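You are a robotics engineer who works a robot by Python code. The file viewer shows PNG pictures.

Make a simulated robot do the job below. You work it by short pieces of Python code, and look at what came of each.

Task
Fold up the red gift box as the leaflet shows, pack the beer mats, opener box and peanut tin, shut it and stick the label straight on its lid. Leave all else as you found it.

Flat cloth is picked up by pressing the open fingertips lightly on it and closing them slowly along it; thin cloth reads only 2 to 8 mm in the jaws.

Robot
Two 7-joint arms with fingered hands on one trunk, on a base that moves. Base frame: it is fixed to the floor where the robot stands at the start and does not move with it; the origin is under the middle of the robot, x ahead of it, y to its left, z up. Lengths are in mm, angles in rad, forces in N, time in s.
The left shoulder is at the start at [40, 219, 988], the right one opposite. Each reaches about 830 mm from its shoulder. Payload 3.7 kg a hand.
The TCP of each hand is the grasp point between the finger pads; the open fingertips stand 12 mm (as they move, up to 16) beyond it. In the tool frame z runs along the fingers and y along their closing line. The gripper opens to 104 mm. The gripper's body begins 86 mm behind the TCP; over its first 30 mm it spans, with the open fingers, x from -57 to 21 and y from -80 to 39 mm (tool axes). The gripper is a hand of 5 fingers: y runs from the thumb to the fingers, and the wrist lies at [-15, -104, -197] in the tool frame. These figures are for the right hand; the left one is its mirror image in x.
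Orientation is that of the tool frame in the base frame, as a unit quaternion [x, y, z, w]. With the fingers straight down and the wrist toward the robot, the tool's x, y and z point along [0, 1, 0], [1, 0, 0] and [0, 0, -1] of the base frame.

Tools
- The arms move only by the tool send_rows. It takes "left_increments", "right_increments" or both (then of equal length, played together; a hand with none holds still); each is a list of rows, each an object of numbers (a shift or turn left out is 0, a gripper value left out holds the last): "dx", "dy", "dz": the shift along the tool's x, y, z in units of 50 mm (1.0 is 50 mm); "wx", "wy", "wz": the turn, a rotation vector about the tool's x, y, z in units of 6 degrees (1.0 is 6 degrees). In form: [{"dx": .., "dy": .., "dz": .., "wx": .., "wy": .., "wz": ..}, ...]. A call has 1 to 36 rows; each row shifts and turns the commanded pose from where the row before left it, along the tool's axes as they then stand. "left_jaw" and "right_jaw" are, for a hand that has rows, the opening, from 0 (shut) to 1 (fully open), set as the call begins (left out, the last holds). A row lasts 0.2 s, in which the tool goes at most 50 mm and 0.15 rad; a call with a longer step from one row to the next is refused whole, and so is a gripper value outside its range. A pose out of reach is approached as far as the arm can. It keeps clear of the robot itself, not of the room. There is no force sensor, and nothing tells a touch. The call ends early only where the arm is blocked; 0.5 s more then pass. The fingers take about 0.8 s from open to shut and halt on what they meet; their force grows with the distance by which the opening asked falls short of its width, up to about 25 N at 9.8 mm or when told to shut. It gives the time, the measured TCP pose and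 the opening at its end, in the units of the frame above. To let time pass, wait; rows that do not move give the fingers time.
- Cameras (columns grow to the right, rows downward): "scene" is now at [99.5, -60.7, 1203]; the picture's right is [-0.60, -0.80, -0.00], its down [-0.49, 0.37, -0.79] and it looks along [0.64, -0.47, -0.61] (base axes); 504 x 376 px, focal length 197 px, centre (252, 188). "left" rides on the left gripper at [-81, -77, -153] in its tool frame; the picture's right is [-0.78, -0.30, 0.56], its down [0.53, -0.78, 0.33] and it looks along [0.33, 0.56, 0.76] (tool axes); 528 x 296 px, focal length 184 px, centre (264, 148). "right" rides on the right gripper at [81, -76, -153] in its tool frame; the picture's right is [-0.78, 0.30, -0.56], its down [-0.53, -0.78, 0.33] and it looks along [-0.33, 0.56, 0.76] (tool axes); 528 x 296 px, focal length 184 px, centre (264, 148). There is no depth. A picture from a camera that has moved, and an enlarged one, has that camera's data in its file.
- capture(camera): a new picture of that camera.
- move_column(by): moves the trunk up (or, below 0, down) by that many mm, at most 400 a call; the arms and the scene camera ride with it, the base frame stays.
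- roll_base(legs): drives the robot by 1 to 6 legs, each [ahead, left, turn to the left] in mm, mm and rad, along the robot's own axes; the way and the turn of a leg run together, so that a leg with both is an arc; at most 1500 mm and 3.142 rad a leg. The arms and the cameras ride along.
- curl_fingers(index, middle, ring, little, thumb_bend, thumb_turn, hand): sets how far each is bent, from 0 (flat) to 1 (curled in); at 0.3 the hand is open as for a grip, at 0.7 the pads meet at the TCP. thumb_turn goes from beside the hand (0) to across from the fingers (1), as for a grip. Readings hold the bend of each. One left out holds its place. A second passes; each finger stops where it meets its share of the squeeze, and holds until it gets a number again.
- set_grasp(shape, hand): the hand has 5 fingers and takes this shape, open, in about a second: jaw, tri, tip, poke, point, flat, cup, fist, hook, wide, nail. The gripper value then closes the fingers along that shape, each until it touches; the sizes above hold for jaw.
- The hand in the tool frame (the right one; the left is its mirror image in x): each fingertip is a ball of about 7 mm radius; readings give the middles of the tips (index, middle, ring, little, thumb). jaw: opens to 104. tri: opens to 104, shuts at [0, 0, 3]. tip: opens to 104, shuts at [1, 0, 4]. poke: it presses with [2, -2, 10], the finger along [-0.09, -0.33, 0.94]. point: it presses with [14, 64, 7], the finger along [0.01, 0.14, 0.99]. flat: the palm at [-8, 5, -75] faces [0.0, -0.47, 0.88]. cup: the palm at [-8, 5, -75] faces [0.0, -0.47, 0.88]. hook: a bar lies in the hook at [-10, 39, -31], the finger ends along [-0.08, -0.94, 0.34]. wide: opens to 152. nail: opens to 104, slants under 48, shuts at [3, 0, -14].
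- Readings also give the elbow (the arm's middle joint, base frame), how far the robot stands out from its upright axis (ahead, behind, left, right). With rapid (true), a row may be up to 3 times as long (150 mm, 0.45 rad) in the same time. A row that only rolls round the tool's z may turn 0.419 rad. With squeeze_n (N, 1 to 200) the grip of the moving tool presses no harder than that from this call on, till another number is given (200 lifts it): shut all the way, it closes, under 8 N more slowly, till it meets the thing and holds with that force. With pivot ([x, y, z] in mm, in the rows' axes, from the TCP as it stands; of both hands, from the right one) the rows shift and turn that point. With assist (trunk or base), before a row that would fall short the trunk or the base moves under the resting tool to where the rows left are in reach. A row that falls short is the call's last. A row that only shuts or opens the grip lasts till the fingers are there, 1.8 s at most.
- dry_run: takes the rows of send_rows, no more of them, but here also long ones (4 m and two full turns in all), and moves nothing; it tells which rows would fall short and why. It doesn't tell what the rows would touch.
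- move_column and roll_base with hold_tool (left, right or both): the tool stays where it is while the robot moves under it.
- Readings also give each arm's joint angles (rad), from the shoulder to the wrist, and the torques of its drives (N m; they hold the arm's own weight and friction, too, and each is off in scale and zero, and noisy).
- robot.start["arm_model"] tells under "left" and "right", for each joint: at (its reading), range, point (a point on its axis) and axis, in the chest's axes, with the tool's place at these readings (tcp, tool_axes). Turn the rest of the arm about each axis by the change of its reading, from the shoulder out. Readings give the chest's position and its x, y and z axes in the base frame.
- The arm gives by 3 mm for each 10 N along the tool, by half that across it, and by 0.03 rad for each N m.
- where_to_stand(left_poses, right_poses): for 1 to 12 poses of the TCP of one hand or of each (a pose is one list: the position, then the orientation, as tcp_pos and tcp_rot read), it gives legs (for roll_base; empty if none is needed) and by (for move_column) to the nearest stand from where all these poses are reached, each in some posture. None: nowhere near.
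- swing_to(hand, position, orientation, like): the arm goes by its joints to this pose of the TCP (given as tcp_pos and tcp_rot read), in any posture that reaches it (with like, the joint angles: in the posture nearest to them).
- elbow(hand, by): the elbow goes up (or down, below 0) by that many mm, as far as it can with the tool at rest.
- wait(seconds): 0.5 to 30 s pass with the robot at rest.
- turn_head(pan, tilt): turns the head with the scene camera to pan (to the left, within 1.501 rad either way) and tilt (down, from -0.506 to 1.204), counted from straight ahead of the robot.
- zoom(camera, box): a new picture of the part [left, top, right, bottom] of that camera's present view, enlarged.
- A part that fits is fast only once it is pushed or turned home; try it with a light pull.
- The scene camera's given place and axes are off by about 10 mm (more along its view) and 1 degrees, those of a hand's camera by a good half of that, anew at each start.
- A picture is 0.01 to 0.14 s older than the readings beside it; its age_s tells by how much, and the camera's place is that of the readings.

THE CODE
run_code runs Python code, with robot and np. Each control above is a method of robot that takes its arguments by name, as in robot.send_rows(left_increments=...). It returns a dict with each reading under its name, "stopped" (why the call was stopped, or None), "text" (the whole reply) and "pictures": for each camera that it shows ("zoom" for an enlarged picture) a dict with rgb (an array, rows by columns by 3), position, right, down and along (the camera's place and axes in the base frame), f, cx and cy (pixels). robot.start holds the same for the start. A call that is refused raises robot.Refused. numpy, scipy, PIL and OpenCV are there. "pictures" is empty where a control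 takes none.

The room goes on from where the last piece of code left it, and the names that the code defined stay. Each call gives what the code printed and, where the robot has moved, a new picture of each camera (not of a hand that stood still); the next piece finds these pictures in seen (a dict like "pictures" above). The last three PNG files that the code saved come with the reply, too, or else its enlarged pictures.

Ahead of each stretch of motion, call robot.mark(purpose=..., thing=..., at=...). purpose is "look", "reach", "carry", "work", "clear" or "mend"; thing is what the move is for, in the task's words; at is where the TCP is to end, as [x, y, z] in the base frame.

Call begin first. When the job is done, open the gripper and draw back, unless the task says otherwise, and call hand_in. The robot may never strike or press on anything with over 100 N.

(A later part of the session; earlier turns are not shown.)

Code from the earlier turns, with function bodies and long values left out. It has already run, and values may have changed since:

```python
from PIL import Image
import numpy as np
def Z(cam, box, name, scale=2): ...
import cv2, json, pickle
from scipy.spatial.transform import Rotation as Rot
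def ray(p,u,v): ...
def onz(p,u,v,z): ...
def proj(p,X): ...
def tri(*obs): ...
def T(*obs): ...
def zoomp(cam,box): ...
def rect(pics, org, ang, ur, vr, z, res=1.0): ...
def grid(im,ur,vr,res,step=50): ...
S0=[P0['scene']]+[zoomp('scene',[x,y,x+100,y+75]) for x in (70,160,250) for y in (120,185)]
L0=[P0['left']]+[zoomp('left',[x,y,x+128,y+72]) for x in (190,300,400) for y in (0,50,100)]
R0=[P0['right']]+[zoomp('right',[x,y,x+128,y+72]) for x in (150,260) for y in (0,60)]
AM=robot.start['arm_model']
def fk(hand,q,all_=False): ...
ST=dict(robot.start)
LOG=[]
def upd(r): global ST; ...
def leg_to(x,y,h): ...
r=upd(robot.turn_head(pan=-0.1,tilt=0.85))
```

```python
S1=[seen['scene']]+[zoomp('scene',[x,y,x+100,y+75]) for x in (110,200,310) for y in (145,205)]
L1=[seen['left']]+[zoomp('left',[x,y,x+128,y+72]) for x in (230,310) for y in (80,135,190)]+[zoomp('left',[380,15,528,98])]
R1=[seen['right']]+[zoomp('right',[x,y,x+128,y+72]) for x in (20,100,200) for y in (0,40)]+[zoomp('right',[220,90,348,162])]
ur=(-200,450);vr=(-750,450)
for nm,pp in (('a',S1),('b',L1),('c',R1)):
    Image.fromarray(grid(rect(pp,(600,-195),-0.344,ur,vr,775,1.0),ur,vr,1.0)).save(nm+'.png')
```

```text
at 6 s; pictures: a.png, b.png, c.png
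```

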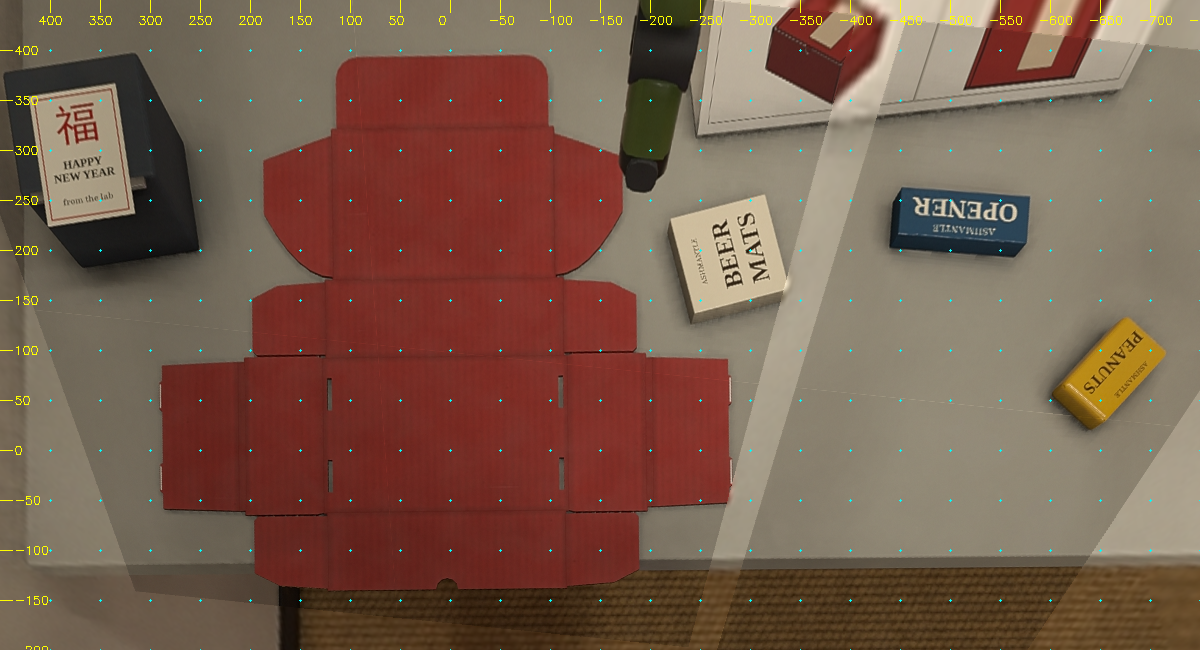

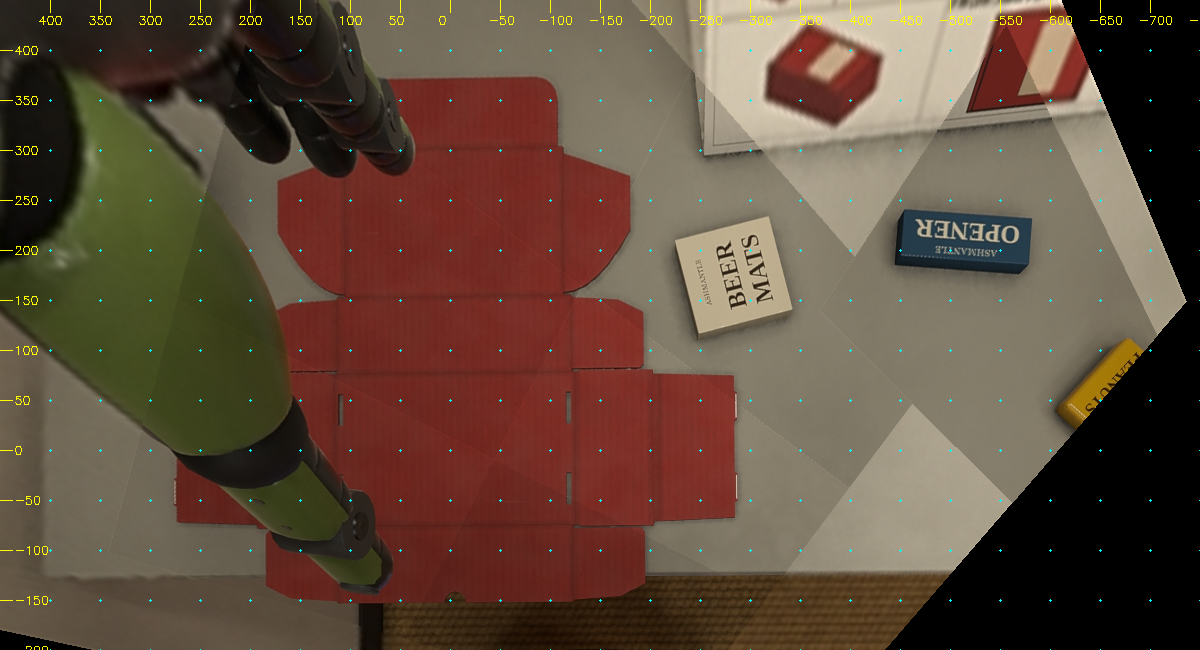

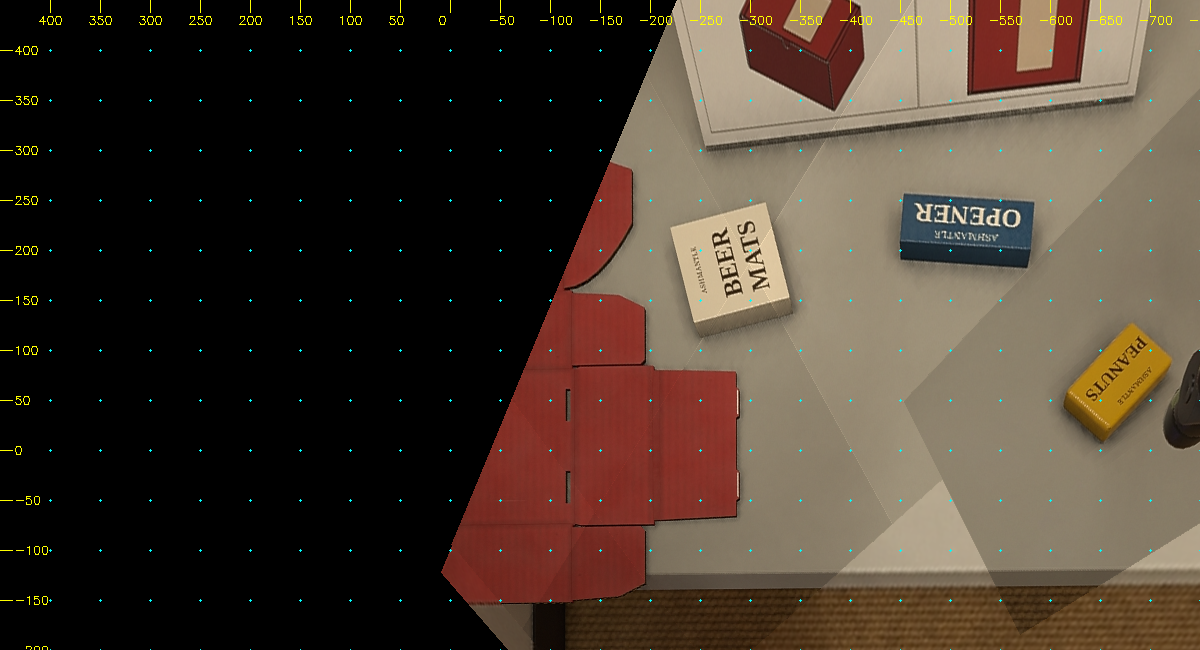

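```python
from scipy.optimize import least_squares
ORG=(600,-195);ANG=-0.344
def uv2w(u,v,z): 
    return np.array([ORG[0]+u*np.cos(ANG)-v*np.sin(ANG),ORG[1]+u*np.sin(ANG)+v*np.cos(ANG),z])
def w2uv(X):
    d=np.array(X)[...,:2]-np.array(ORG); return np.stack([d[...,0]*np.cos(ANG)+d[...,1]*np.sin(ANG),-d[...,0]*np.sin(ANG)+d[...,1]*np.cos(ANG),np.array(X)[...,2]],-1)
def redn(im):
    f=im.astype(np.float32); return np.clip((f[...,0]-f[...,1])/(f.sum(-1)+90),0,0.22)
def gray(im): return np.log(im.astype(np.float32).sum(-1)+30)
feats=[(394,100),(394,-85),(322,118),(323,-103),(290,186),(172,118),(173,-105),(153,197),(155,-186),(163,180),(96,195),(98,-187),(85,288),(91,-277),(-59,287),(-53,-278),(-65,197),(-62,-190),(-123,195),(-120,-189),(56,120),(59,-111),(-26,120),(-23,-111),(-133,3),(235,185),(240,-170)]
feats=[(u,v,775,'r') for u,v in feats]+[(193,-280,792,'g'),(235,-518,800,'g'),(80,-660,800,'g')]
views={'S0':('scene',S0),'S1':('scene',S1),'L0':('left',L0),'L1':('left',L1),'R0':('right',R0),'R1':('right',R1)}
def best_tile(pp,X,m=8):
    b=None
    for p in pp:
        uv=proj(p,X)[0]; h,w=p['rgb'].shape[:2]
        d=min(uv[0],w-uv[0],uv[1],h-uv[1])/p['f']
        if d>0.02 and (b is None or (p['f']>1.5*b[1]['f']) or (abs(p['f']/b[1]['f']-1)<0.3 and d>b[0])): b=(d,p)
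    return b[1] if b else None
OBS=[]
for i,(u,v,z,k) in enumerate(feats):
    fn=redn if k=='r' else gray
    if k=='g':
        o,d=ray(S1[0],*proj(S1[0],uv2w(u,v,775))[0]); u,v,_=w2uv(o+d*(z-o[2])/d[2])
    hw=16 if k=='r' else 24
    ref=fn(rect(S1,ORG,ANG,(u-hw,u+hw),(v-hw,v+hw),z,0.25))
    for nm,(cam,pp) in views.items():
        im=rect(pp,ORG,ANG,(u-hw-28,u+hw+28),(v-hw-28,v+hw+28),z,0.25)
        m=cv2.matchTemplate(fn(im),ref,cv2.TM_CCOEFF_NORMED); m[~np.isfinite(m)]=0
        _,sc,_,loc=cv2.minMaxLoc(m)
        du=28-loc[1]*0.25; dv=28-loc[0]*0.25
        blk=(im[loc[1]:loc[1]+ref.shape[0],loc[0]:loc[0]+ref.shape[1]].sum(-1)==0).mean()
        if sc>(0.9 if k=='r' else 0.7) and blk==0:
            OBS.append((i,nm,uv2w(u+du,v+dv,z),sc,du,dv))
for nm in views: print(nm,[(i,round(du),round(dv)) for i,n,X,sc,du,dv in OBS if n==nm])
```

```text
S0 [(0, 11, -1), (1, 11, -3), (2, 10, -1), (3, 10, -3), (4, 10, 0), (5, 9, 0), (6, 9, -4), (8, 10, -4), (11, 9, -4), (12, 9, 0), (13, 9, -5), (15, 7, -5), (16, 7, 0), (17, 7, -4), (18, 7, 0), (19, 7, -4), (20, 8, -1), (21, 8, -3), (23, 8, -3), (24, 7, -2), (25, -8, -12), (26, 10, -4), (27, 6, -4), (28, 1, -2)]
S1 [(0, 0, 0), (1, 0, 0), (2, 0, 0), (3, 0, 0), (4, 0, 0), (5, 0, 0), (6, 0, 0), (7, 0, 0), (8, 0, 0), (9, 0, 0), (10, 0, 0), (11, 0, 0), (12, 0, 0), (13, 0, 0), (14, 0, 0), (15, 0, 0), (16, 0, 0), (17, 0, 0), (18, 0, 0), (19, 0, 0), (20, 0, 0), (21, 0, 0), (22, 0, 0), (23, 0, 0), (24, 0, 0), (25, 0, 0), (26, 0, 0), (27, 0, 0), (28, 0, 0), (29, 0, 0)]
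L0 [(0, -14, -12), (2, -14, -12), (4, -14, -13), (5, -12, -10), (6, -9, -8), (7, -12, -12), (9, -12, -12), (10, -11, -12), (11, -8, -8), (12, -12, -14), (16, -9, -11), (17, -7, -8), (18, -8, -11), (19, -7, -8), (20, -10, -10), (21, -8, -8), (22, -9, -10), (23, -8, -8), (24, -7, -8), (25, -14, -13)]
L1 [(1, -22, -10), (3, -20, -9), (4, -20, -14), (5, -17, -12), (6, -17, -8), (7, -12, -25), (8, -17, -7), (9, -15, -20), (11, -16, -7), (13, -16, -6), (14, -13, -14), (15, -14, -6), (17, -14, -6), (18, -13, -11), (19, -14, -6), (20, -16, -11), (21, -16, -8), (23, -14, -7), (24, -13, -8), (25, -19, -14), (26, -18, -8), (27, -16, -7), (28, -14, -6)]
R0 [(3, 14, -2), (8, 9, -2), (11, 7, -3), (13, 8, -5), (19, -1, -1), (21, 4, 0), (23, 2, 1), (26, 12, -3), (27, 7, -8), (28, 4, -18)]
R1 [(8, -13, -9), (11, -13, -9), (13, -12, -8), (15, -14, -8), (17, -14, -7), (19, -14, -6), (21, -14, -8), (23, -14, -7), (26, -12, -10), (27, -13, -12), (28, -14, -18), (29, -13, -17)]
at 6 s; pictures: none, as the robot has not moved
```

```python
bad={(25,'S0'),(7,'L1'),(9,'L1')}
def camR(p):
    M=np.array([p['right'],p['down'],p['along']],float).T
    U_,_,Vt=np.linalg.svd(M); return U_@Vt
BO=[]  # (feature, cam, view, R, pos, normalized dir)
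for i,nm,X,sc,du,dv in OBS:
    if (i,nm) in bad: continue
    p=views[nm][1][0]; uv=proj(p,X)[0]
    BO.append((i,views[nm][0],nm,camR(p),np.array(p['position'],float),np.array([(uv[0]-p['cx'])/p['f'],(uv[1]-p['cy'])/p['f']])))
cams=['scene','left','right']
F0=np.array([uv2w(u,v,z) for u,v,z,k in feats])
def solveBA(BO,nf,F0,planar):
    vn=sorted(set(b[2] for b in BO))
    def unpack(x):
        C=x[:18].reshape(3,6); zb=x[18]; F=x[19:19+3*nf].reshape(nf,3).copy(); V=x[19+3*nf:].reshape(len(vn),6)
        return C,zb,F,V
    def res(x):
        C,zb,F,V=unpack(x); r=[]
        RC=Rot.from_rotvec(C[:,3:]).as_matrix(); RV=Rot.from_rotvec(V[:,3:]).as_matrix()
        for i,cam,nm,R,pos,d in BO:
            c=cams.index(cam); j=vn.index(nm)
            Y=(R@RC[c]@RV[j]).T@(F[i]-pos-R@C[c,:3]-V[j,:3])
            r+=list((Y[:2]/Y[2]-d)/0.0008)
        r+=list(C[0,:3]/7)+list(C[0,3:]/0.012)+list(C[1:,:3].ravel()/4)+list(C[1:,3:].ravel()/0.007)
        r+=list(V[:,:3].ravel()/0.8)+list(V[:,3:].ravel()/0.0015)
        r+=[(F[i,2]-zb)/0.3 for i in planar]
        return np.array(r)
    x0=np.concatenate([np.zeros(18),[775],F0.ravel(),np.zeros(6*len(vn))])
    s=least_squares(res,x0,loss='soft_l1',f_scale=2,x_scale='jac')
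    cov=np.linalg.pinv(s.jac.T@s.jac)
    return unpack(s.x)+(s,np.sqrt(np.diag(cov)),vn)
C,zb,F,V,s,sd,vn=solveBA(BO,len(feats),F0,range(27))
np.set_printoptions(precision=2,suppress=True)
print('C',C[:,:3],np.degrees(C[:,3:]),'zb',zb,sd[18]); print('sd',sd[:18].reshape(3,6)[:,:3],np.degrees(sd[:18].reshape(3,6)[:,3:]))
print('rms',np.sqrt(np.mean(s.fun[:2*len(BO)]**2)), 'V',V[:,:3],V[:,3:]*1000)
print(w2uv(F)[[20,21,22,23,24,27,28,29]], sd[19+60:19+63])
```

```text
C [[ 2.25  7.02 -5.19]
 [-2.31  1.41 -5.74]
 [-4.77 -4.55  6.29]] [[ 0.09  0.38  0.23]
 [ 0.28 -0.41  0.25]
 [ 0.27 -0.31  0.36]] zb 785.6439854106811 3.231782502555006
sd [[2.45 2.81 2.95]
 [2.83 2.33 2.76]
 [2.39 2.43 2.93]] [[0.11 0.22 0.16]
 [0.15 0.17 0.18]
 [0.17 0.14 0.17]]
rms 0.2799194320083549 V [[-0.31  0.52  0.15]
 [ 0.02 -0.52  0.02]
 [-0.07 -0.47 -0.35]
 [ 0.46  0.49  0.15]
 [ 0.21  0.06 -0.03]
 [-0.3  -0.08  0.04]] [[-0.34 -0.72  1.2 ]
 [ 0.56  0.42 -0.98]
 [-1.28  0.59  0.25]
 [ 1.56 -0.84  0.01]
 [ 0.46 -0.16  0.01]
 [-0.43  0.26  0.05]]
[[  41.06  110.07  785.62]
 [  42.46 -116.51  785.77]
 [ -39.51  110.6   785.64]
 [ -37.96 -115.91  785.73]
 [-145.15   -3.26  785.67]
 [ 161.61 -279.25  798.76]
 [ 199.49 -507.62  800.16]
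 [  47.25 -639.77  803.97]] [3.3  3.48 3.24]
at 6 s; pictures: none, as the robot has not moved
```

```python
CAL={c:C[i].copy() for i,c in enumerate(cams)}
def cal(p,cam):
    if p.get('cal'): p=p['raw']
    R=camR(p); c=CAL[cam]; R2=R@Rot.from_rotvec(c[3:]).as_matrix()
    q=dict(p); q.update(position=np.array(p['position'],float)+R@c[:3],right=R2[:,0],down=R2[:,1],along=R2[:,2],cal=True,raw=p); return q
ctr=F[[20,21,22,23]].mean(0); dd=(F[20]+F[22]-F[21]-F[23]); BA=np.arctan2(dd[1],dd[0])-np.pi/2
print(ctr,BA)
ur=(-180,400);vr=(-310,310)
im=rect([cal(p,'scene') for p in S1],ctr,BA,ur,vr,zb,0.5)
im=np.clip(im.astype(float)*1.6,0,255).astype(np.uint8)
Image.fromarray(grid(im,ur,vr,0.5,20)).save('a.png')
g=rect([cal(p,'left') for p in L0],ctr,BA,ur,vr,zb,0.25).astype(float)[...,0]
from scipy.ndimage import gaussian_filter1d as gf
from scipy.signal import find_peaks
def creases(prof,x0):
    d=gf(prof,16)-gf(prof,2); pk,_=find_peaks(d,height=0.8,distance=12); return [(x0-k*0.25,round(d[k],1)) for k in pk]
print('u',creases(g[:,int((310-60)/.25):int((310-20)/.25)].mean(1),400))
print('v base',creases(g[int((400-15)/.25):int((400+15)/.25)].mean(0),310))
print('v front',creases(g[int((400+90)/.25):int((400+125)/.25)].mean(0),310))
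print('v back',creases(g[int((400-130)/.25):int((400-90)/.25)].mean(0),310))
print('v lid',creases(g[int((400-240)/.25):int((400-200)/.25)].mean(0),310))
```

```text
(5.4)), (np.float64(258.25), np.float64(1.3)), (np.float64(250.75), np.float64(1.3)), (np.float64(243.0), np.float64(1.4)), (np.float64(235.25), np.float64(1.1)), (np.float64(228.25), np.float64(1.2)), (np.float64(220.5), np.float64(1.1)), (np.float64(202.5), np.float64(4.6)), (np.float64(195.0), np.float64(4.5)), (np.float64(179.25), np.float64(1.5)), (np.float64(171.0), np.float64(1.5)), (np.float64(164.25), np.float64(1.6)), (np.float64(156.25), np.float64(1.2)), (np.float64(148.75), np.float64(1.3)), (np.float64(140.75), np.float64(1.8)), (np.float64(133.25), np.float64(1.5)), (np.float64(119.25), np.float64(6.2)), (np.float64(109.25), np.float64(1.5)), (np.float64(101.75), np.float64(1.4)), (np.float64(93.75), np.float64(2.2)), (np.float64(78.75), np.float64(2.0)), (np.float64(71.0), np.float64(1.3)), (np.float64(63.5), np.float64(2.0)), (np.float64(56.25), np.float64(1.5)), (np.float64(48.0), np.float64(1.8)), (np.float64(40.75), np.float64(2.0)), (np.float64(33.75), np.float64(2.0)), (np.float64(25.75), np.float64(1.6)), (np.float64(17.75), np.float64(1.6)), (np.float64(10.75), np.float64(1.5)), (np.float64(2.5), np.float64(1.2)), (np.float64(-5.25), np.float64(1.7)), (np.float64(-12.25), np.float64(1.3)), (np.float64(-19.75), np.float64(1.8)), (np.float64(-28.0), np.float64(1.5)), (np.float64(-35.5), np.float64(1.7)), (np.float64(-42.25), np.float64(1.7)), (np.float64(-50.75), np.float64(1.1)), (np.float64(-58.25), np.float64(2.2)), (np.float64(-66.0), np.float64(2.1)), (np.float64(-73.0), np.float64(1.9)), (np.float64(-81.0), np.float64(2.1)), (np.float64(-88.5), np.float64(1.8)), (np.float64(-97.0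), np.float64(1.8)), (np.float64(-104.0), np.float64(2.6)), (np.float64(-120.25), np.float64(7.8)), (np.float64(-133.0), np.float64(2.5)), (np.float64(-140.5), np.float64(1.4)), (np.float64(-148.5), np.float64(1.5)), (np.float64(-155.5), np.float64(1.9)), (np.float64(-163.25), np.float64(1.2)), (np.float64(-171.25), np.float64(1.7)), (np.float64(-178.75), np.float64(1.8)), (np.float64(-186.5), np.float64(1.2)), (np.float64(-197.25), np.float64(5.5)), (np.float64(-204.5), np.float64(5.9)), (np.float64(-213.75), np.float64(1.7)), (np.float64(-221.75), np.float64(1.8)), (np.float64(-229.0), np.float64(1.7)), (np.float64(-236.5), np.float64(2.6)), (np.float64(-244.0), np.float64(2.1)), (np.float64(-251.75), np.float64(2.4)), (np.float64(-259.5), np.float64(3.2)), (np.float64(-267.0), np.float64(2.4)), (np.float64(-279.75), np.float64(5.2)), (np.float64(-298.5), np.float64(20.8))]
v front [(np.float64(302.75), np.float64(1.1)), (np.float64(299.25), np.float64(1.0)), (np.float64(287.0), np.float64(10.9)), (np.float64(260.75), np.float64(1.0)), (np.float64(255.5), np.float64(1.5)), (np.float64(252.25), np.float64(1.7)), (np.float64(243.25), np.float64(7.1)), (np.float64(222.0), np.float64(1.0)), (np.float64(214.0), np.float64(1.7)), (np.float64(191.0), np.float64(1.2)), (np.float64(187.5), np.float64(6.8)), (np.float64(181.25), np.float64(1.2)), (np.float64(174.5), np.float64(2.5)), (np.float64(166.5), np.float64(1.6)), (np.float64(158.75), np.float64(2.1)), (np.float64(151.5), np.float64(1.6)), (np.float64(143.5), np.float64(1.4)), (np.float64(136.5), np.float64(1.3)), (np.float64(128.75), np.float64(1.9)), (np.float64(116.0), np.float64(5.0)), (np.float64(96.0), np.float64(3.8)), (np.float64(89.5), np.float64(1.5)), (np.float64(81.75), np.float64(1.3)), (np.float64(74.75), np.float64(1.6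)), (np.float64(66.5), np.float64(1.7)), (np.float64(58.75), np.float64(1.7)), (np.float64(51.0), np.float64(1.3)), (np.float64(44.0), np.float64(1.1)), (np.float64(36.0), np.float64(1.6)), (np.float64(28.5), np.float64(1.7)), (np.float64(21.25), np.float64(1.4)), (np.float64(13.25), np.float64(1.6)), (np.float64(5.75), np.float64(1.4)), (np.float64(-2.25), np.float64(1.4)), (np.float64(-9.25), np.float64(1.2)), (np.float64(-17.25), np.float64(1.9)), (np.float64(-25.0), np.float64(1.3)), (np.float64(-32.25), np.float64(1.7)), (np.float64(-40.0), np.float64(1.5)), (np.float64(-47.75), np.float64(1.9)), (np.float64(-55.5), np.float64(1.6)), (np.float64(-62.75), np.float64(1.2)), (np.float64(-70.25), np.float64(1.6)), (np.float64(-78.25), np.float64(1.7)), (np.float64(-85.5), np.float64(1.7)), (np.float64(-93.5), np.float64(2.5)), (np.float64(-100.75), np.float64(1.1)), (np.float64(-116.75), np.float64(7.7)), (np.float64(-129.5), np.float64(1.7)), (np.float64(-137.25), np.float64(1.4)), (np.float64(-144.0), np.float64(1.7)), (np.float64(-152.25), np.float64(2.0)), (np.float64(-159.5), np.float64(2.8)), (np.float64(-167.5), np.float64(1.4)), (np.float64(-175.5), np.float64(1.7)), (np.float64(-182.0), np.float64(2.0)), (np.float64(-190.0), np.float64(9.5)), (np.float64(-263.75), np.float64(11.7))]
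v back [(np.float64(190.75), np.float64(1.3)), (np.float64(186.75), np.float64(6.8)), (np.float64(182.25), np.float64(0.9)), (np.float64(175.0), np.float64(1.2)), (np.float64(167.5), np.float64(2.2)), (np.float64(160.25), np.float64(1.4)), (np.float64(152.0), np.float64(1.7)), (np.float64(144.5), np.float64(1.7)), (np.float64(137.25), np.float64(1.2)), (np.float64(129.75), np.float64(1.2)), (np.float64(115.75), np.float64(5.8)), (np.float64(101.75), np.float64(1.8)), (np.float64(94.0), np.float64(1.6)), (np.float64(86.75), np.float64(2.0)), (np.float64(79.25), np.float64(1.7)), (np.float64(71.0), np.float64(1.7)), (np.float64(63.75), np.float64(2.0)), (np.float64(56.5), np.float64(2.2)), (np.float64(48.5), np.float64(1.9)), (np.float64(40.5), np.float64(1.9)), (np.float64(33.25), np.float64(2.0)), (np.float64(26.25), np.float64(2.0)), (np.float64(18.0), np.float64(1.5)), (np.float64(10.5), np.float64(1.8)), (np.float64(3.0), np.float64(2.0)), (np.float64(-4.5), np.float64(1.3)), (np.float64(-12.25), np.float64(1.4)), (np.float64(-19.75), np.float64(2.0)), (np.float64(-27.75), np.float64(1.2)), (np.float64(-35.25), np.float64(1.8)), (np.float64(-42.75), np.float64(2.0)), (np.float64(-50.0), np.float64(1.5)), (np.float64(-58.25), np.float64(1.5)), (np.float64(-66.0), np.float64(2.1)), (np.float64(-73.25), np.float64(2.0)), (np.float64(-81.0), np.float64(1.3)), (np.float64(-88.5), np.float64(1.8)), (np.float64(-96.25), np.float64(1.9)), (np.float64(-103.75), np.float64(1.8)), (np.float64(-117.75), np.float64(8.2)), (np.float64(-133.25), np.float64(1.9)), (np.float64(-140.75), np.float64(2.4)), (np.float64(-148.25), np.float64(1.5)), (np.float64(-155.75), np.float64(2.6)), (np.float64(-163.75), np.float64(1.8)), (np.float64(-171.75), np.float64(1.6)), (np.float64(-191.0), np.float64(7.4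)), (np.float64(-216.5), np.float64(5.8))]
v lid [(np.float64(245.75), np.float64(9.8)), (np.float64(174.0), np.float64(3.5)), (np.float64(156.25), np.float64(1.2)), (np.float64(148.75), np.float64(1.4)), (np.float64(141.25), np.float64(1.1)), (np.float64(133.75), np.float64(1.4)), (np.float64(126.25), np.float64(1.4)), (np.float64(118.75), np.float64(1.3)), (np.float64(107.5), np.float64(5.7)), (np.float64(95.0), np.float64(1.9)), (np.float64(87.75), np.float64(1.5)), (np.float64(80.5), np.float64(1.6)), (np.float64(72.25), np.float64(2.0)), (np.float64(64.75), np.float64(3.3)), (np.float64(56.75), np.float64(1.4)), (np.float64(49.25), np.float64(1.7)), (np.float64(42.0), np.float64(1.9)), (np.float64(34.0), np.float64(1.7)), (np.float64(27.0), np.float64(1.2)), (np.float64(19.25), np.float64(2.0)), (np.float64(12.0), np.float64(1.4)), (np.float64(3.75), np.float64(1.5)), (np.float64(-3.75), np.float64(2.0)), (np.float64(-11.5), np.float64(1.9)), (np.float64(-19.0), np.float64(1.7)), (np.float64(-26.75), np.float64(1.9)), (np.float64(-34.75), np.float64(2.0)), (np.float64(-41.75), np.float64(1.5)), (np.float64(-49.5), np.float64(2.9)), (np.float64(-56.5), np.float64(1.9)), (np.float64(-65.0), np.float64(1.9)), (np.float64(-72.25), np.float64(2.4)), (np.float64(-80.0), np.float64(1.1)), (np.float64(-95.25), np.float64(0.8)), (np.float64(-110.0), np.float64(2.9)), (np.float64(-120.75), np.float64(5.1))]
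at 6 s; pictures: a.png
```

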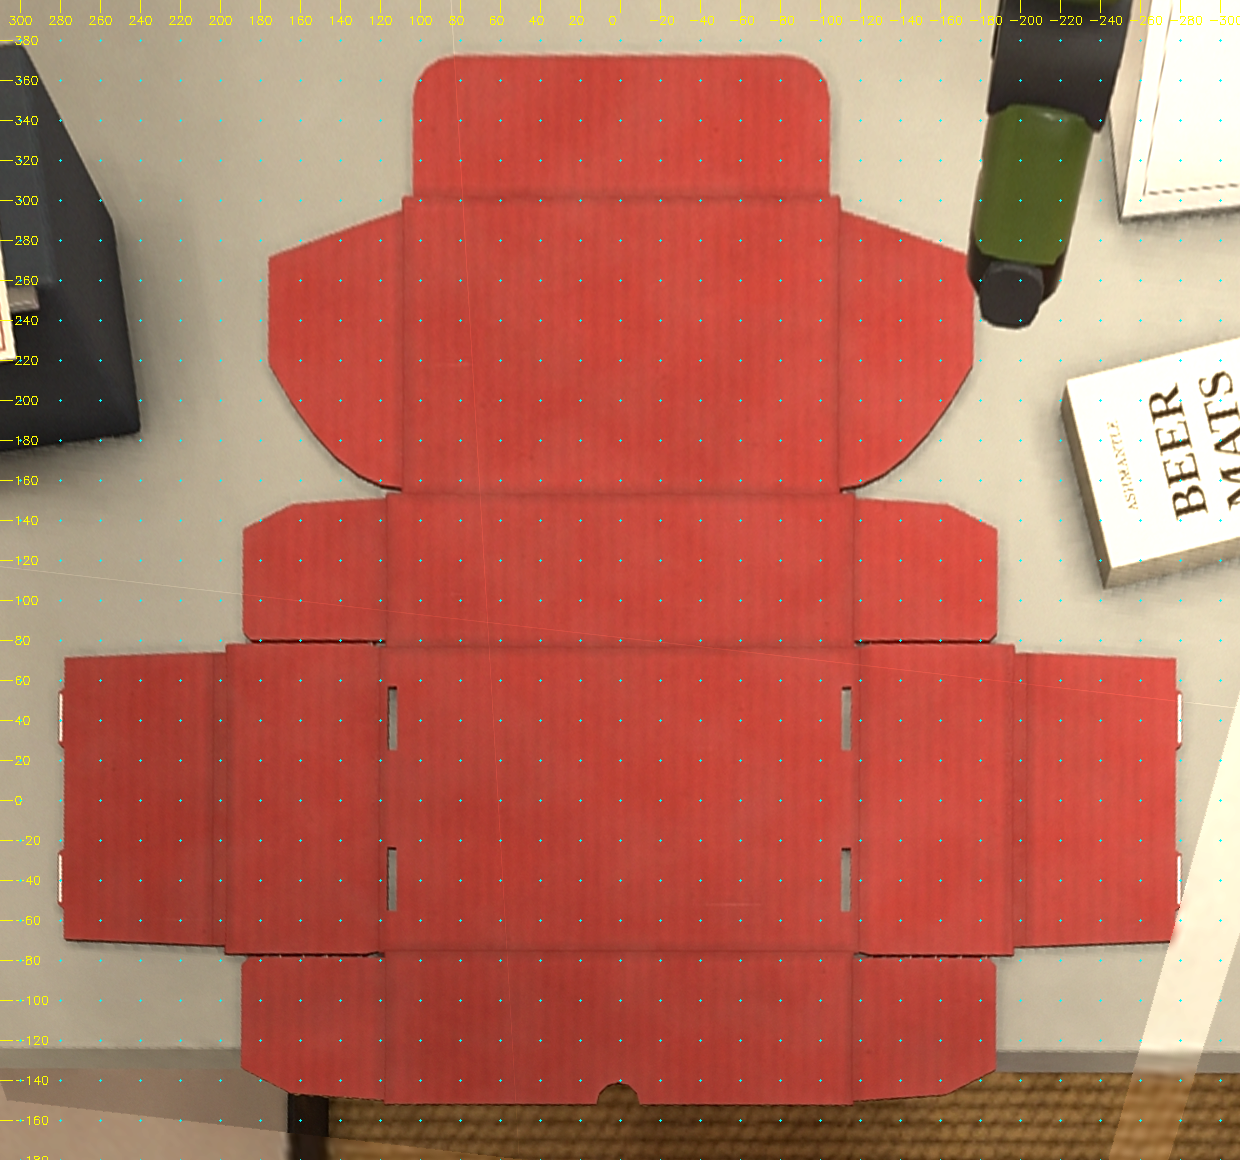

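```python
np.set_printoptions(precision=1,suppress=True,legacy='1.25')
def pose(hand,st=None):
    st=st or ST
    return np.array(st[hand+'_tcp_pos'],float),Rot.from_quat(st[hand+'_tcp_rot']).as_matrix()
def tips(hand,st=None):
    st=st or ST
    P,R=pose(hand,st); return P+np.array(st[hand+'_fingertips'])@R.T
def draw_pts(p,X,im,sc,col=(0,255,255),r=3):
    for uv in proj(p,X)*sc: cv2.circle(im,(int(uv[0]),int(uv[1])),r,col,-1)
z=cal(zoomp('right',[225,95,400,275]),'right')
im=cv2.resize(z['rgb'],None,fx=2.5,fy=2.5,interpolation=cv2.INTER_CUBIC); im=np.clip((im/255.)**0.6*255,0,255).astype(np.uint8)
draw_pts(z,tips('right'),im,2.5); Image.fromarray(im).save('a.png')
z=cal(zoomp('scene',[190,30,320,180]),'scene')
im=cv2.resize(z['rgb'],None,fx=2.5,fy=2.5,interpolation=cv2.INTER_CUBIC); im=np.clip((im/255.)**0.6*255,0,255).astype(np.uint8)
draw_pts(z,tips('left'),im,2.5); Image.fromarray(im).save('b.png')
# side view of the index finger's plane, in the tool frame
P,R=pose('right'); z=cal(zoomp('right',[225,60,480,280]),'right')
ys=np.arange(-110,90,0.25); zs_=np.arange(-150,30,0.25); Y,Zz=np.meshgrid(ys,zs_)
X=P+np.stack([np.full_like(Y,8),Y,Zz],-1)@R.T
uv=proj(z,X.reshape(-1,3)).reshape(Y.shape+(2,)).astype(np.float32)
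im=cv2.remap(z['rgb'],uv[...,0],uv[...,1],cv2.INTER_CUBIC); im=np.clip((im/255.)**0.6*255,0,255).astype(np.uint8)
for y in range(-100,90,20):
    for zz in range(-140,30,20): cv2.circle(im,(int((y+110)*4),int((zz+150)*4)),2,(0,255,255) if y and zz else (255,0,0),-1)
Image.fromarray(im).save('c.png')
```

```text
at 6 s; pictures: a.png, b.png, c.png
```

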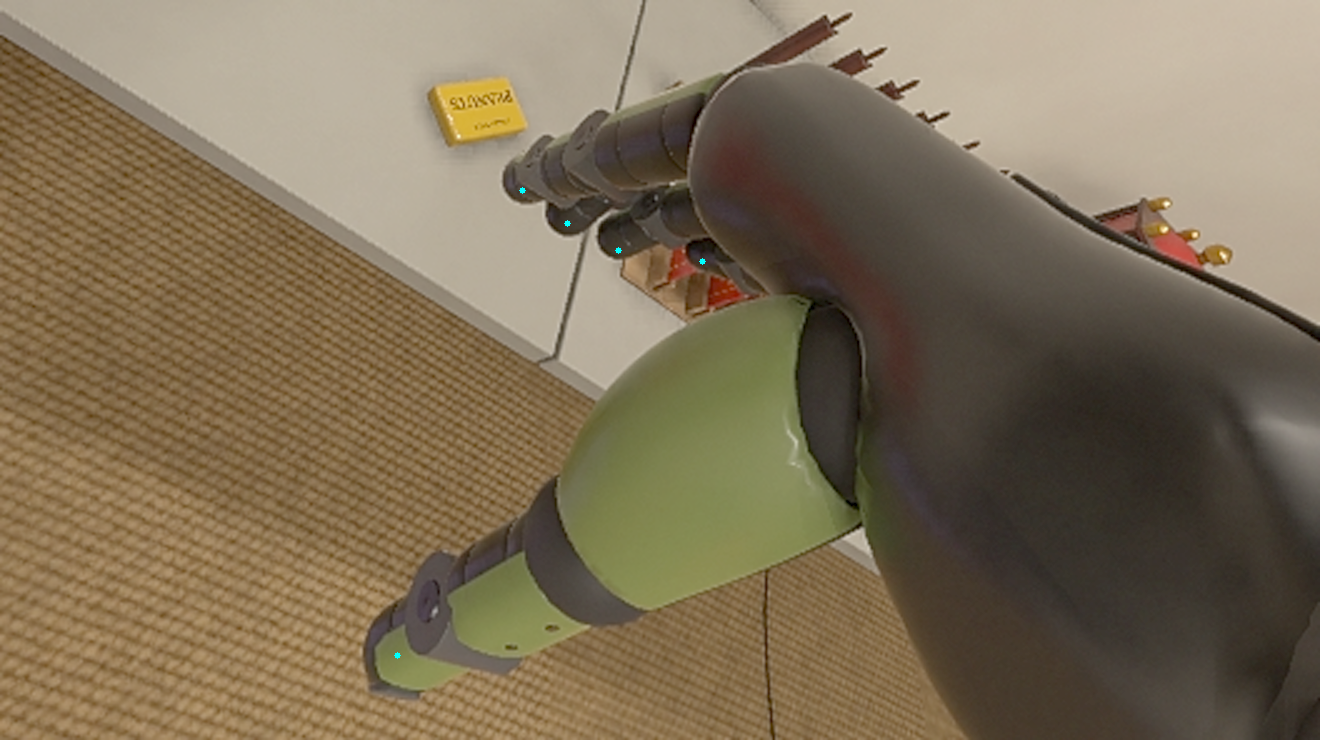

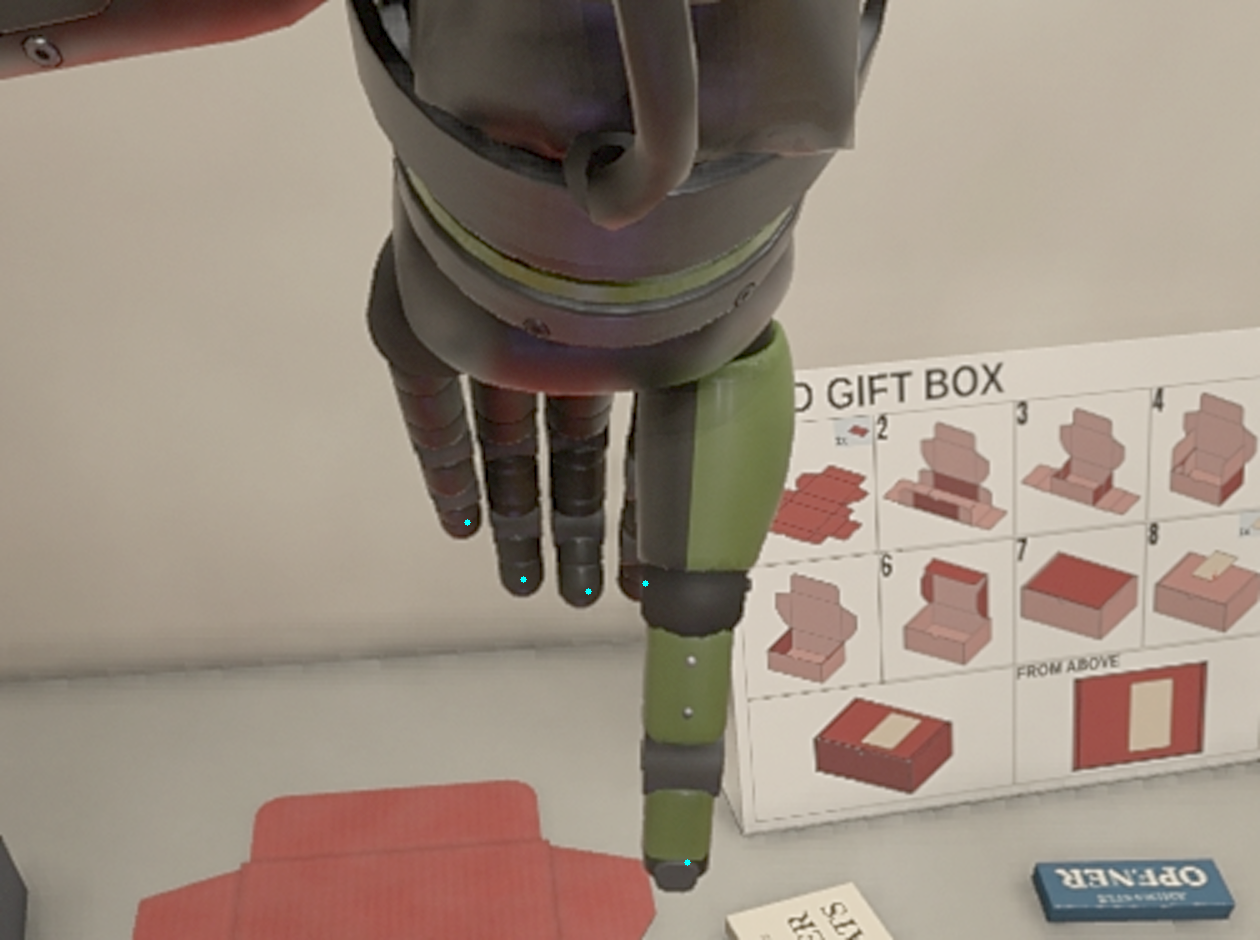

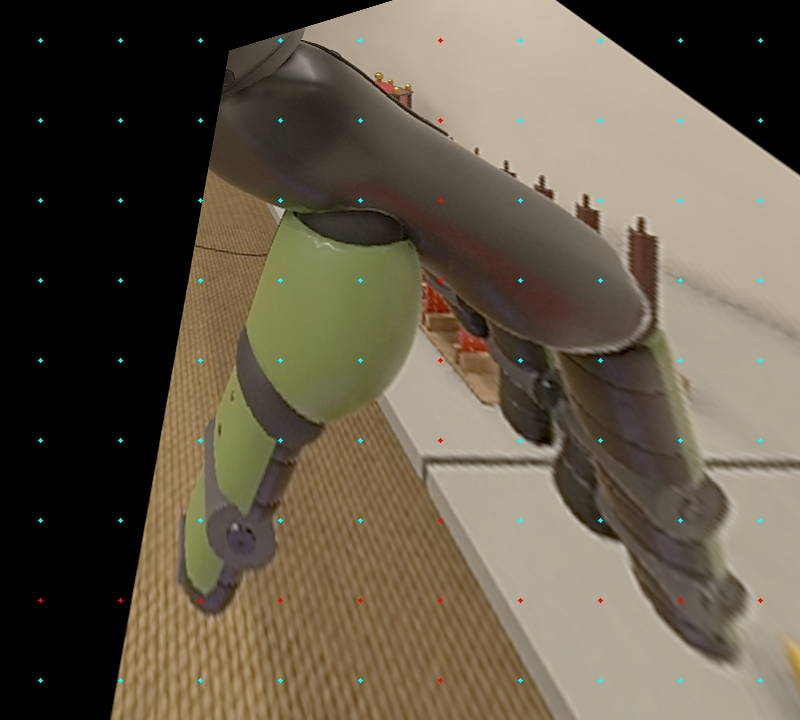

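```python
from scipy.spatial.transform import Slerp
ZT=zb-3.0
RB=Rot.from_euler('z',BA).as_matrix(); OB=np.array([ctr[0],ctr[1],ZT])
def B2W(X): return OB+np.array(X,float)@RB.T
def W2B(X): return (np.array(X,float)-OB)@RB
R0_=np.array([[0,1,0],[1,0,0],[0,0,-1.]])
def rx(a): return Rot.from_euler('x',a,degrees=True).as_matrix()
def ry(a): return Rot.from_euler('y',a,degrees=True).as_matrix()
def rz(a): return Rot.from_euler('z',a,degrees=True).as_matrix()
def ori(yaw,pitch=0,roll=0):
    # in the table frame B; pitch>0: fingers (tool z) swing toward the tool-y side; roll about the yaw direction
    return rz(yaw)@rx(roll)@ry(-pitch)@R0_
def poseB(hand,st=None):
    P,R=pose(hand,st); return W2B(P),RB.T@R
def tipsB(hand): return W2B(tips(hand))
def chest(st=None):
    st=st or ST
    return np.array(st['chest position'],float),np.array(st['chest axes'],float).T
def ik(hand,Pb,Rb,q0,w=0.02,ch=None):
    cp,cR=ch or chest()
    P=cR.T@(B2W(Pb)-cp); R=cR.T@RB@Rb
    rg=np.array(AM[hand]['range']); q0=np.clip(np.array(q0,float),rg[:,0]+0.03,rg[:,1]-0.03)
    def f(q):
        p,o=fk(hand,q); return np.concatenate([(p-P)/100,Rot.from_matrix(R.T@o).as_rotvec()*2,w*(q-q0)])
    s=least_squares(f,q0,bounds=(rg[:,0]+0.02,rg[:,1]-0.02))
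    p,o,pts,_=fk(hand,s.x,True)
    return s.x,float(np.linalg.norm(p-P)),float(np.degrees(Rot.from_matrix(R.T@o).magnitude())),W2B(cp+pts@cR.T)
def showik(hand,Pb,Rb,q0,ch=None):
    q,e,a,pts=ik(hand,Pb,Rb,q0,ch=ch); print(hand,np.round(q,2).tolist(),'err %.1f %.1f'%(e,a),'elbow',pts[3],'wrist',pts[5]); return q
print('robot in B',W2B(chest()[0]))
QL=[0.2,0.4,0,1.7,0,-0.7,0]; QR=[0.2,0.4,0,1.7,0,-0.7,0]
for pit in (0,10,20):
    for x in (-65,-155,-60):
        R=ori(-15,pit); tip=np.array([10,85,-5]); 
        showik('left',np.array([x,0,10])-R@tip,R,QL)
print('hook')
for a in (0,45,90,120):
    R=ry(-a)@ori(-90,-60); tip=np.array([-10,50,4]); p=np.array([-14,0,3])+ry(-a)@np.array([150,-125,-7])
    showik('right',p-R@tip,R,[0.5,0.4,0,1.5,1.5,0,0])
print(robot.dry_run(left_increments=[{'dz':2.0}])['text'])
```

```text
robot in B [-468.1  -65.6  403.2]
left [-0.27, 0.06, -0.44, 2.29, -0.16, -1.38, 0.15] err 0.0 0.0 elbow [-494.6  167.1   93.4] wrist [-246.7   53.9  202.3]
left [-0.61, 0.1, -0.53, 2.46, -0.34, -1.23, 0.17] err 0.0 0.0 elbow [-594.5  176.8  134.5] wrist [-336.7   53.9  202.3]
left [-0.25, 0.06, -0.44, 2.28, -0.16, -1.38, 0.15] err 0.0 0.0 elbow [-489.4  166.6   92.3] wrist [-241.7   53.9  202.3]
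left [-0.43, 0.08, -0.41, 2.26, -0.21, -1.03, 0.14] err 0.0 0.0 elbow [-541.4  172.8  107.8] wrist [-276.2   61.8  166.5]
left [-0.78, 0.08, -0.45, 2.39, -0.37, -0.82, 0.15] err 0.0 0.0 elbow [-637.7  173.   166.6] wrist [-366.1   61.8  166.5]
left [-0.41, 0.08, -0.41, 2.25, -0.21, -1.03, 0.14] err 0.0 0.0 elbow [-536.1  172.5  105.8] wrist [-271.2   61.8  166.5]
left [-0.55, 0.05, -0.35, 2.18, -0.23, -0.65, 0.1] err 0.0 0.0 elbow [-576.5  164.   123.4] wrist [-299.2   67.9  125.9]
left [-0.9, 0.0, -0.35, 2.27, -0.3, -0.42, 0.03] err 0.0 0.0 elbow [-663.2  150.5  191.1] wrist [-389.2   67.9  125.9]
left [-0.53, 0.05, -0.35, 2.17, -0.22, -0.66, 0.1] err 0.0 0.0 elbow [-571.4  164.3  120.8] wrist [-294.2   67.9  125.9]
hook
right [1.01, 0.06, -0.58, 0.66, 0.9, -1.46, 1.83] err 0.0 0.0 elbow [-153.  -293.9  248.1] wrist [ 131.  -222.1  230.4]
right [0.29, -0.2, -0.05, 1.9, 0.21, -1.43, 1.49] err 0.0 0.0 elbow [-321.6 -220.1  111.6] wrist [ -72.2 -222.2  266.3]
right [-0.4, -0.2, -0.11, 2.16, 0.94, -0.47, 0.44] err 0.0 0.0 elbow [-532.3 -217.9  109.8] wrist [-241.4 -222.1  147.9]
right [-0.48, -0.35, 0.12, 1.76, 2.2, -1.03, -1.06] err 0.0 0.0 elbow [-549.7 -176.   129.3] wrist [-283.4 -222.1   15. ]
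every row is in reach
left fingertips at the last pose, as now bent (base frame): [[507.0, -295.0, 1097.0], [514.0, -279.0, 1096.0], [520.0, -264.0, 1100.0], [523.0, -249.0, 1119.0], [399.0, -250.0, 1098.0]]
at 6 s; pictures: scene
```

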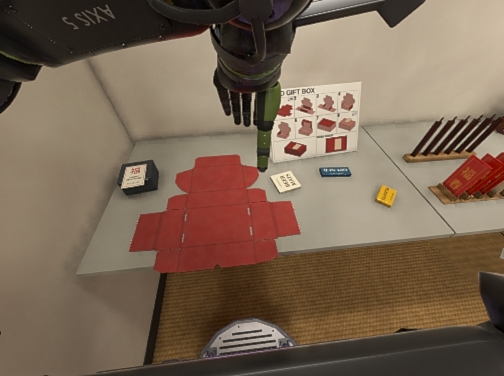

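```python
def jpath(hand,q0,q1,n=9):
    cp,cR=chest()
    for s in np.linspace(0,1,n):
        p,o,pts,_=fk(hand,np.array(q0)*(1-s)+np.array(q1)*s,True)
        print('%.2f'%s,'tcp',W2B(cp+cR@p),'elbow',W2B(cp+cR@pts[3]),'wrist',W2B(cp+cR@pts[5]))
R=ori(0,0); tip=np.array([10,85,-5])
PL=np.array([-64,0,90])-R@tip
ql=showik('left',PL,R,QL); jpath('left',ST['left_joint angles'],ql)
for rl in (0,20,35):
  for pit in (-60,-75):
    R=ry(-rl)@ori(-90,pit); tip=np.array([-10,50,4]); p=np.array([145,-200,40])
    qr=showik('right',p-R@tip,R,[0.5,0.4,0,1.5,0.5,-1,1])
jpath('right',ST['right_joint angles'],qr)
```

```text
left [-0.2, -0.22, -0.58, 2.4, -0.56, -1.68, 0.21] err 0.0 0.0 elbow [-471.1   76.6   98.9] wrist [-253.4    5.   282.3]
0.00 tcp [-112.3 -114.8  416.6] elbow [-145.2  178.3  548.9] wrist [-216.   -98.9  614.2]
0.12 tcp [-211.4 -218.9  375.2] elbow [-115.8  164.6  467.8] wrist [-200.7  -99.3  564. ]
0.25 tcp [-304.2 -270.7  435.2] elbow [-109.9  151.2  381.4] wrist [-193.4  -94.8  518.1]
0.38 tcp [-311.  -261.8  545.1] elbow [-128.1  138.   296.8] wrist [-191.3  -85.8  475.8]
0.50 tcp [-217.9 -206.9  613.3] elbow [-168.9  125.2  220.6] wrist [-193.   -72.9  435.8]
0.62 tcp [ -84.2 -133.4  572.8] elbow [-229.   112.6  158.7] wrist [-198.6  -56.7  396.5]
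0.75 tcp [  1.7 -68.1 424.9] elbow [-303.5  100.4  116. ] wrist [-209.3  -37.8  357.2]
0.88 tcp [-20.1 -26.5 234.1] elbow [-386.4   88.4   95.6] wrist [-227.1  -17.   318.4]
1.00 tcp [-149.  -10.   85.] elbow [-471.1   76.6   98.9] wrist [-253.4    5.   282.3]
right [1.0, 0.04, -0.05, 0.73, 0.47, -1.71, 1.63] err 0.0 0.0 elbow [-152.4 -296.1  249.2] wrist [ 139.9 -297.1  274.4]
right [1.02, 0.1, 0.06, 0.57, 0.66, -1.66, 1.48] err 0.0 0.0 elbow [-150.9 -318.1  255.4] wrist [ 139.9 -354.4  241.3]
right [0.67, 0.06, -0.05, 1.29, 0.48, -1.59, 1.61] err 0.0 0.0 elbow [-218.6 -303.1  167. ] wrist [  60.1 -297.1  258.6]
right [0.69, 0.12, 0.04, 1.13, 0.77, -1.56, 1.44] err 0.0 0.0 elbow [-215.3 -324.8  172.9] wrist [  71.4 -354.4  227.5]
right [0.47, 0.06, -0.04, 1.52, 0.47, -1.38, 1.52] err 0.0 0.0 elbow [-269.6 -303.6  129.9] wrist [   6.5 -297.1  229.2]
right [0.51, 0.14, 0.04, 1.34, 0.83, -1.36, 1.31] err 0.0 0.0 elbow [-260.1 -329.7  139. ] wrist [  25.4 -354.4  202.1]
0.00 tcp [-346.5 -540.1  348.6] elbow [-227.8 -382.5  628.1] wrist [-451.  -554.2  545.9]
0.12 tcp [-451.7 -611.5  384.6] elbow [-181.1 -377.2  577.9] wrist [-412.8 -556.2  597.8]
0.25 tcp [-503.6 -658.   519.4] elbow [-146.7 -371.4  518. ] wrist [-347.8 -548.8  637.1]
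0.38 tcp [-441.3 -659.2  691.1] elbow [-126.5 -365.3  451.2] wrist [-261.3 -532.4  651.2]
0.50 tcp [-261.5 -607.2  805.4] elbow [-122.  -358.7  380.9] wrist [-164.4 -507.6  630.2]
0.62 tcp [ -26.8 -510.   786. ] elbow [-133.8 -351.9  310.8] wrist [ -71.9 -475.7  569.5]
0.75 tcp [ 163.1 -389.4  616.1] elbow [-161.6 -344.7  244.7] wrist [  -0.2 -438.2  471.2]
0.88 tcp [ 222.7 -274.2  350.3] elbow [-204.4 -337.3  186.3] wrist [  35.8 -397.1  343.9]
1.00 tcp [ 124.9 -190.9   86.2] elbow [-260.1 -329.7  139. ] wrist [  25.4 -354.4  202.1]
at 6 s; pictures: none, as the robot has not moved
```

```python
def wrap(a): return (np.array(a)+np.pi)%(2*np.pi)-np.pi
def ik_sw(hand,Pb,Rb,ch=None,step=15):
    # all postures over the elbow's swivel (0 = down, + = outward), both wrist branches
    cp,cR=ch or chest(); P=cR.T@(B2W(Pb)-cp); R=cR.T@RB@Rb
    sg=1 if hand=='left' else -1
    W=P+R@np.array([15*sg,-104.4,-197.3]); S=np.array(AM[hand]['point'][1]); d=W-S; L=np.linalg.norm(d); d/=L
    e1=np.array([0,0,-1.])-d*(-d[2]); e1/=np.linalg.norm(e1); e2=np.cross(d,e1)*sg
    a,b=317.6,293.6; x=(L*L+a*a-b*b)/(2*L); rr=np.sqrt(max(a*a-x*x,1)); out=[]
    rg=np.array(AM[hand]['range']); q=np.array([0,0.2,0,1.5,0,-1,0.])
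    for sw in np.arange(-30,181,step):
        E=S+d*x+rr*(e1*np.cos(np.radians(sw))+e2*np.sin(np.radians(sw)))
        def f(q):
            p,o,pts,_=fk(hand,q,True); return np.concatenate([(p-P)/100,Rot.from_matrix(R.T@o).as_rotvec()*2,(pts[3]-E)/3000])
        s=least_squares(f,q); q=s.x.copy()
        for br in (0,1):
            qq=q.copy()
            if br: qq[4]+=np.pi; qq[5]*=-1; qq[6]+=np.pi
            qq[4:]=wrap(qq[4:])
            ok=np.all((qq>rg[:,0])&(qq<rg[:,1])) and s.cost<1e-3
            if ok: out.append((sw,qq,W2B(cp+cR@fk(hand,qq,True)[2][3])))
    return out
def show_sw(hand,Pb,Rb,**k):
    for sw,q,E in ik_sw(hand,Pb,Rb,**k): print('  ',sw,np.round(q,2).tolist(),E)
R=ori(0,0); tip=np.array([10,85,-5])
print('press'); show_sw('left',np.array([-64,0,10])-R@tip,R,step=20)
print('drag end'); show_sw('left',np.array([-154,0,0])-R@tip,R,step=20)
R=ry(-20)@ori(-90,-70); tip=np.array([-10,50,4]); p=np.array([145,-200,40])
print('hook'); show_sw('right',p-R@tip,R,step=20)
```

```text
press
   -30 [-0.39, -0.26, -0.44, 2.23, -0.53, -1.3, 0.19] [-526.8   66.8  115.1]
   -30 [-0.39, -0.26, -0.44, 2.23, 2.61, 1.3, -2.95] [-526.8   66.8  115.1]
   -10 [-0.24, 0.0, -0.6, 2.23, -0.46, -1.46, 0.48] [-486.1  145.5   91.6]
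   -10 [-0.24, 0.0, -0.6, 2.23, 2.68, 1.46, -2.66] [-486.1  145.5   91.6]
   10 [-0.04, 0.24, -0.8, 2.23, -0.34, -1.58, 0.78] [-426.2  214.9   91.6]
   10 [-0.04, 0.24, -0.8, 2.23, 2.8, 1.58, -2.37] [-426.2  214.9   91.6]
   30 [0.21, 0.42, -1.06, 2.23, -0.19, -1.67, 1.09] [-354.2  266.5  115.2]
   50 [0.53, 0.52, -1.38, 2.23, -0.02, -1.7, 1.41] [-278.8  294.2  159.5]
   70 [0.88, 0.52, -1.74, 2.23, 0.15, -1.68, 1.74] [-209.2  294.6  219.2]
   90 [1.2, 0.43, -2.06, 2.23, 0.3, -1.61, 2.05] [-153.7  267.7  287. ]
   90 [1.2, 0.43, -2.06, 2.23, -2.84, 1.61, -1.09] [-153.7  267.7  287. ]
   110 [1.46, 0.25, -2.32, 2.23, 0.43, -1.49, 2.35] [-119.   216.6  354.8]
   110 [1.46, 0.25, -2.32, 2.23, -2.71, 1.49, -0.79] [-119.   216.6  354.8]
   130 [1.66, 0.02, -2.53, 2.23, 0.52, -1.34, 2.65] [-109.4  147.7  414.4]
   130 [1.66, 0.02, -2.53, 2.23, -2.62, 1.34, -0.5] [-109.4  147.7  414.4]
drag end
   -30 [-0.57, 0.05, -0.7, 2.35, -0.66, -1.3, 0.54] [-585.2  158.5  128.1]
   -30 [-0.57, 0.05, -0.7, 2.35, 2.48, 1.3, -2.6] [-585.2  158.5  128.1]
   -10 [-0.34, 0.27, -0.9, 2.35, -0.6, -1.5, 0.81] [-519.8  223.8  107.7]
   -10 [-0.34, 0.27, -0.9, 2.35, 2.54, 1.5, -2.33] [-519.8  223.8  107.7]
   10 [-0.06, 0.43, -1.15, 2.35, -0.49, -1.67, 1.1] [-437.1  269.9  107.7]
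   10 [-0.06, 0.43, -1.15, 2.35, 2.65, 1.67, -2.05] [-437.1  269.9  107.7]
   30 [0.27, 0.51, -1.47, 2.35, -0.33, -1.8, 1.4] [-347.2  291.3  128. ]
   30 [0.27, 0.51, -1.47, 2.35, 2.81, 1.8, -1.74] [-347.2  291.3  128. ]
   50 [0.62, 0.49, -1.8, 2.35, -0.13, -1.88, 1.74] [-260.8  285.4  166.3]
   70 [0.94, 0.37, -2.09, 2.35, 0.08, -1.89, 2.09] [-188.4  252.8  217.9]
   90 [1.2, 0.19, -2.33, 2.35, 0.29, -1.83, 2.43] [-138.8  197.6  276.6]
   90 [1.2, 0.19, -2.33, 2.35, -2.85, 1.83, -0.71] [-138.8  197.6  276.6]
   110 [1.4, -0.05, -2.51, 2.35, 0.46, -1.71, 2.74] [-117.8  126.4  335.4]
   110 [1.4, -0.05, -2.51, 2.35, -2.68, 1.71, -0.4] [-117.8  126.4  335.4]
hook
   -30 [0.76, -0.21, 0.53, 1.2, 0.16, -1.71, 1.18] [-201.5 -229.4  189.3]
   -10 [0.69, -0.03, 0.22, 1.2, 0.46, -1.65, 1.38] [-212.6 -279.2  171.7]
   -10 [0.69, -0.03, 0.22, 1.2, -2.68, 1.65, -1.77] [-212.6 -279.2  171.7]
   10 [0.68, 0.16, -0.07, 1.2, 0.75, -1.53, 1.54] [-218.4 -332.8  171.7]
   10 [0.68, 0.16, -0.07, 1.2, -2.39, 1.53, -1.6] [-218.4 -332.8  171.7]
   30 [0.72, 0.34, -0.37, 1.2, 1.02, -1.37, 1.67] [-218.  -383.9  189.1]
   30 [0.72, 0.34, -0.37, 1.2, -2.12, 1.37, -1.47] [-218.  -383.9  189.1]
   50 [0.83, 0.5, -0.71, 1.2, 1.28, -1.19, 1.76] [-211.7 -426.2  222. ]
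   50 [0.83, 0.5, -0.71, 1.2, -1.87, 1.19, -1.38] [-211.7 -426.2  222. ]
   70 [1.0, 0.62, -1.1, 1.2, 1.54, -0.99, 1.8] [-200.  -454.6  266.4]
   70 [1.0, 0.62, -1.1, 1.2, -1.6, 0.99, -1.34] [-200.  -454.6  266.4]
   90 [1.23, 0.67, -1.53, 1.2, 1.85, -0.78, 1.77] [-184.5 -465.8  316.9]
   90 [1.23, 0.67, -1.53, 1.2, -1.3, 0.78, -1.38] [-184.5 -465.8  316.9]
   110 [1.46, 0.63, -1.97, 1.2, 2.24, -0.6, 1.62] [-167.  -458.3  367.4]
   110 [1.46, 0.63, -1.97, 1.2, -0.9, 0.6, -1.52] [-167.  -458.3  367.4]
   130 [1.65, 0.53, -2.36, 1.2, 2.81, -0.48, 1.3] [-149.7 -433.1  411.8]
   130 [1.65, 0.53, -2.36, 1.2, -0.34, 0.48, -1.84] [-149.7 -433.1  411.8]
at 6 s; pictures: none, as the robot has not moved
```

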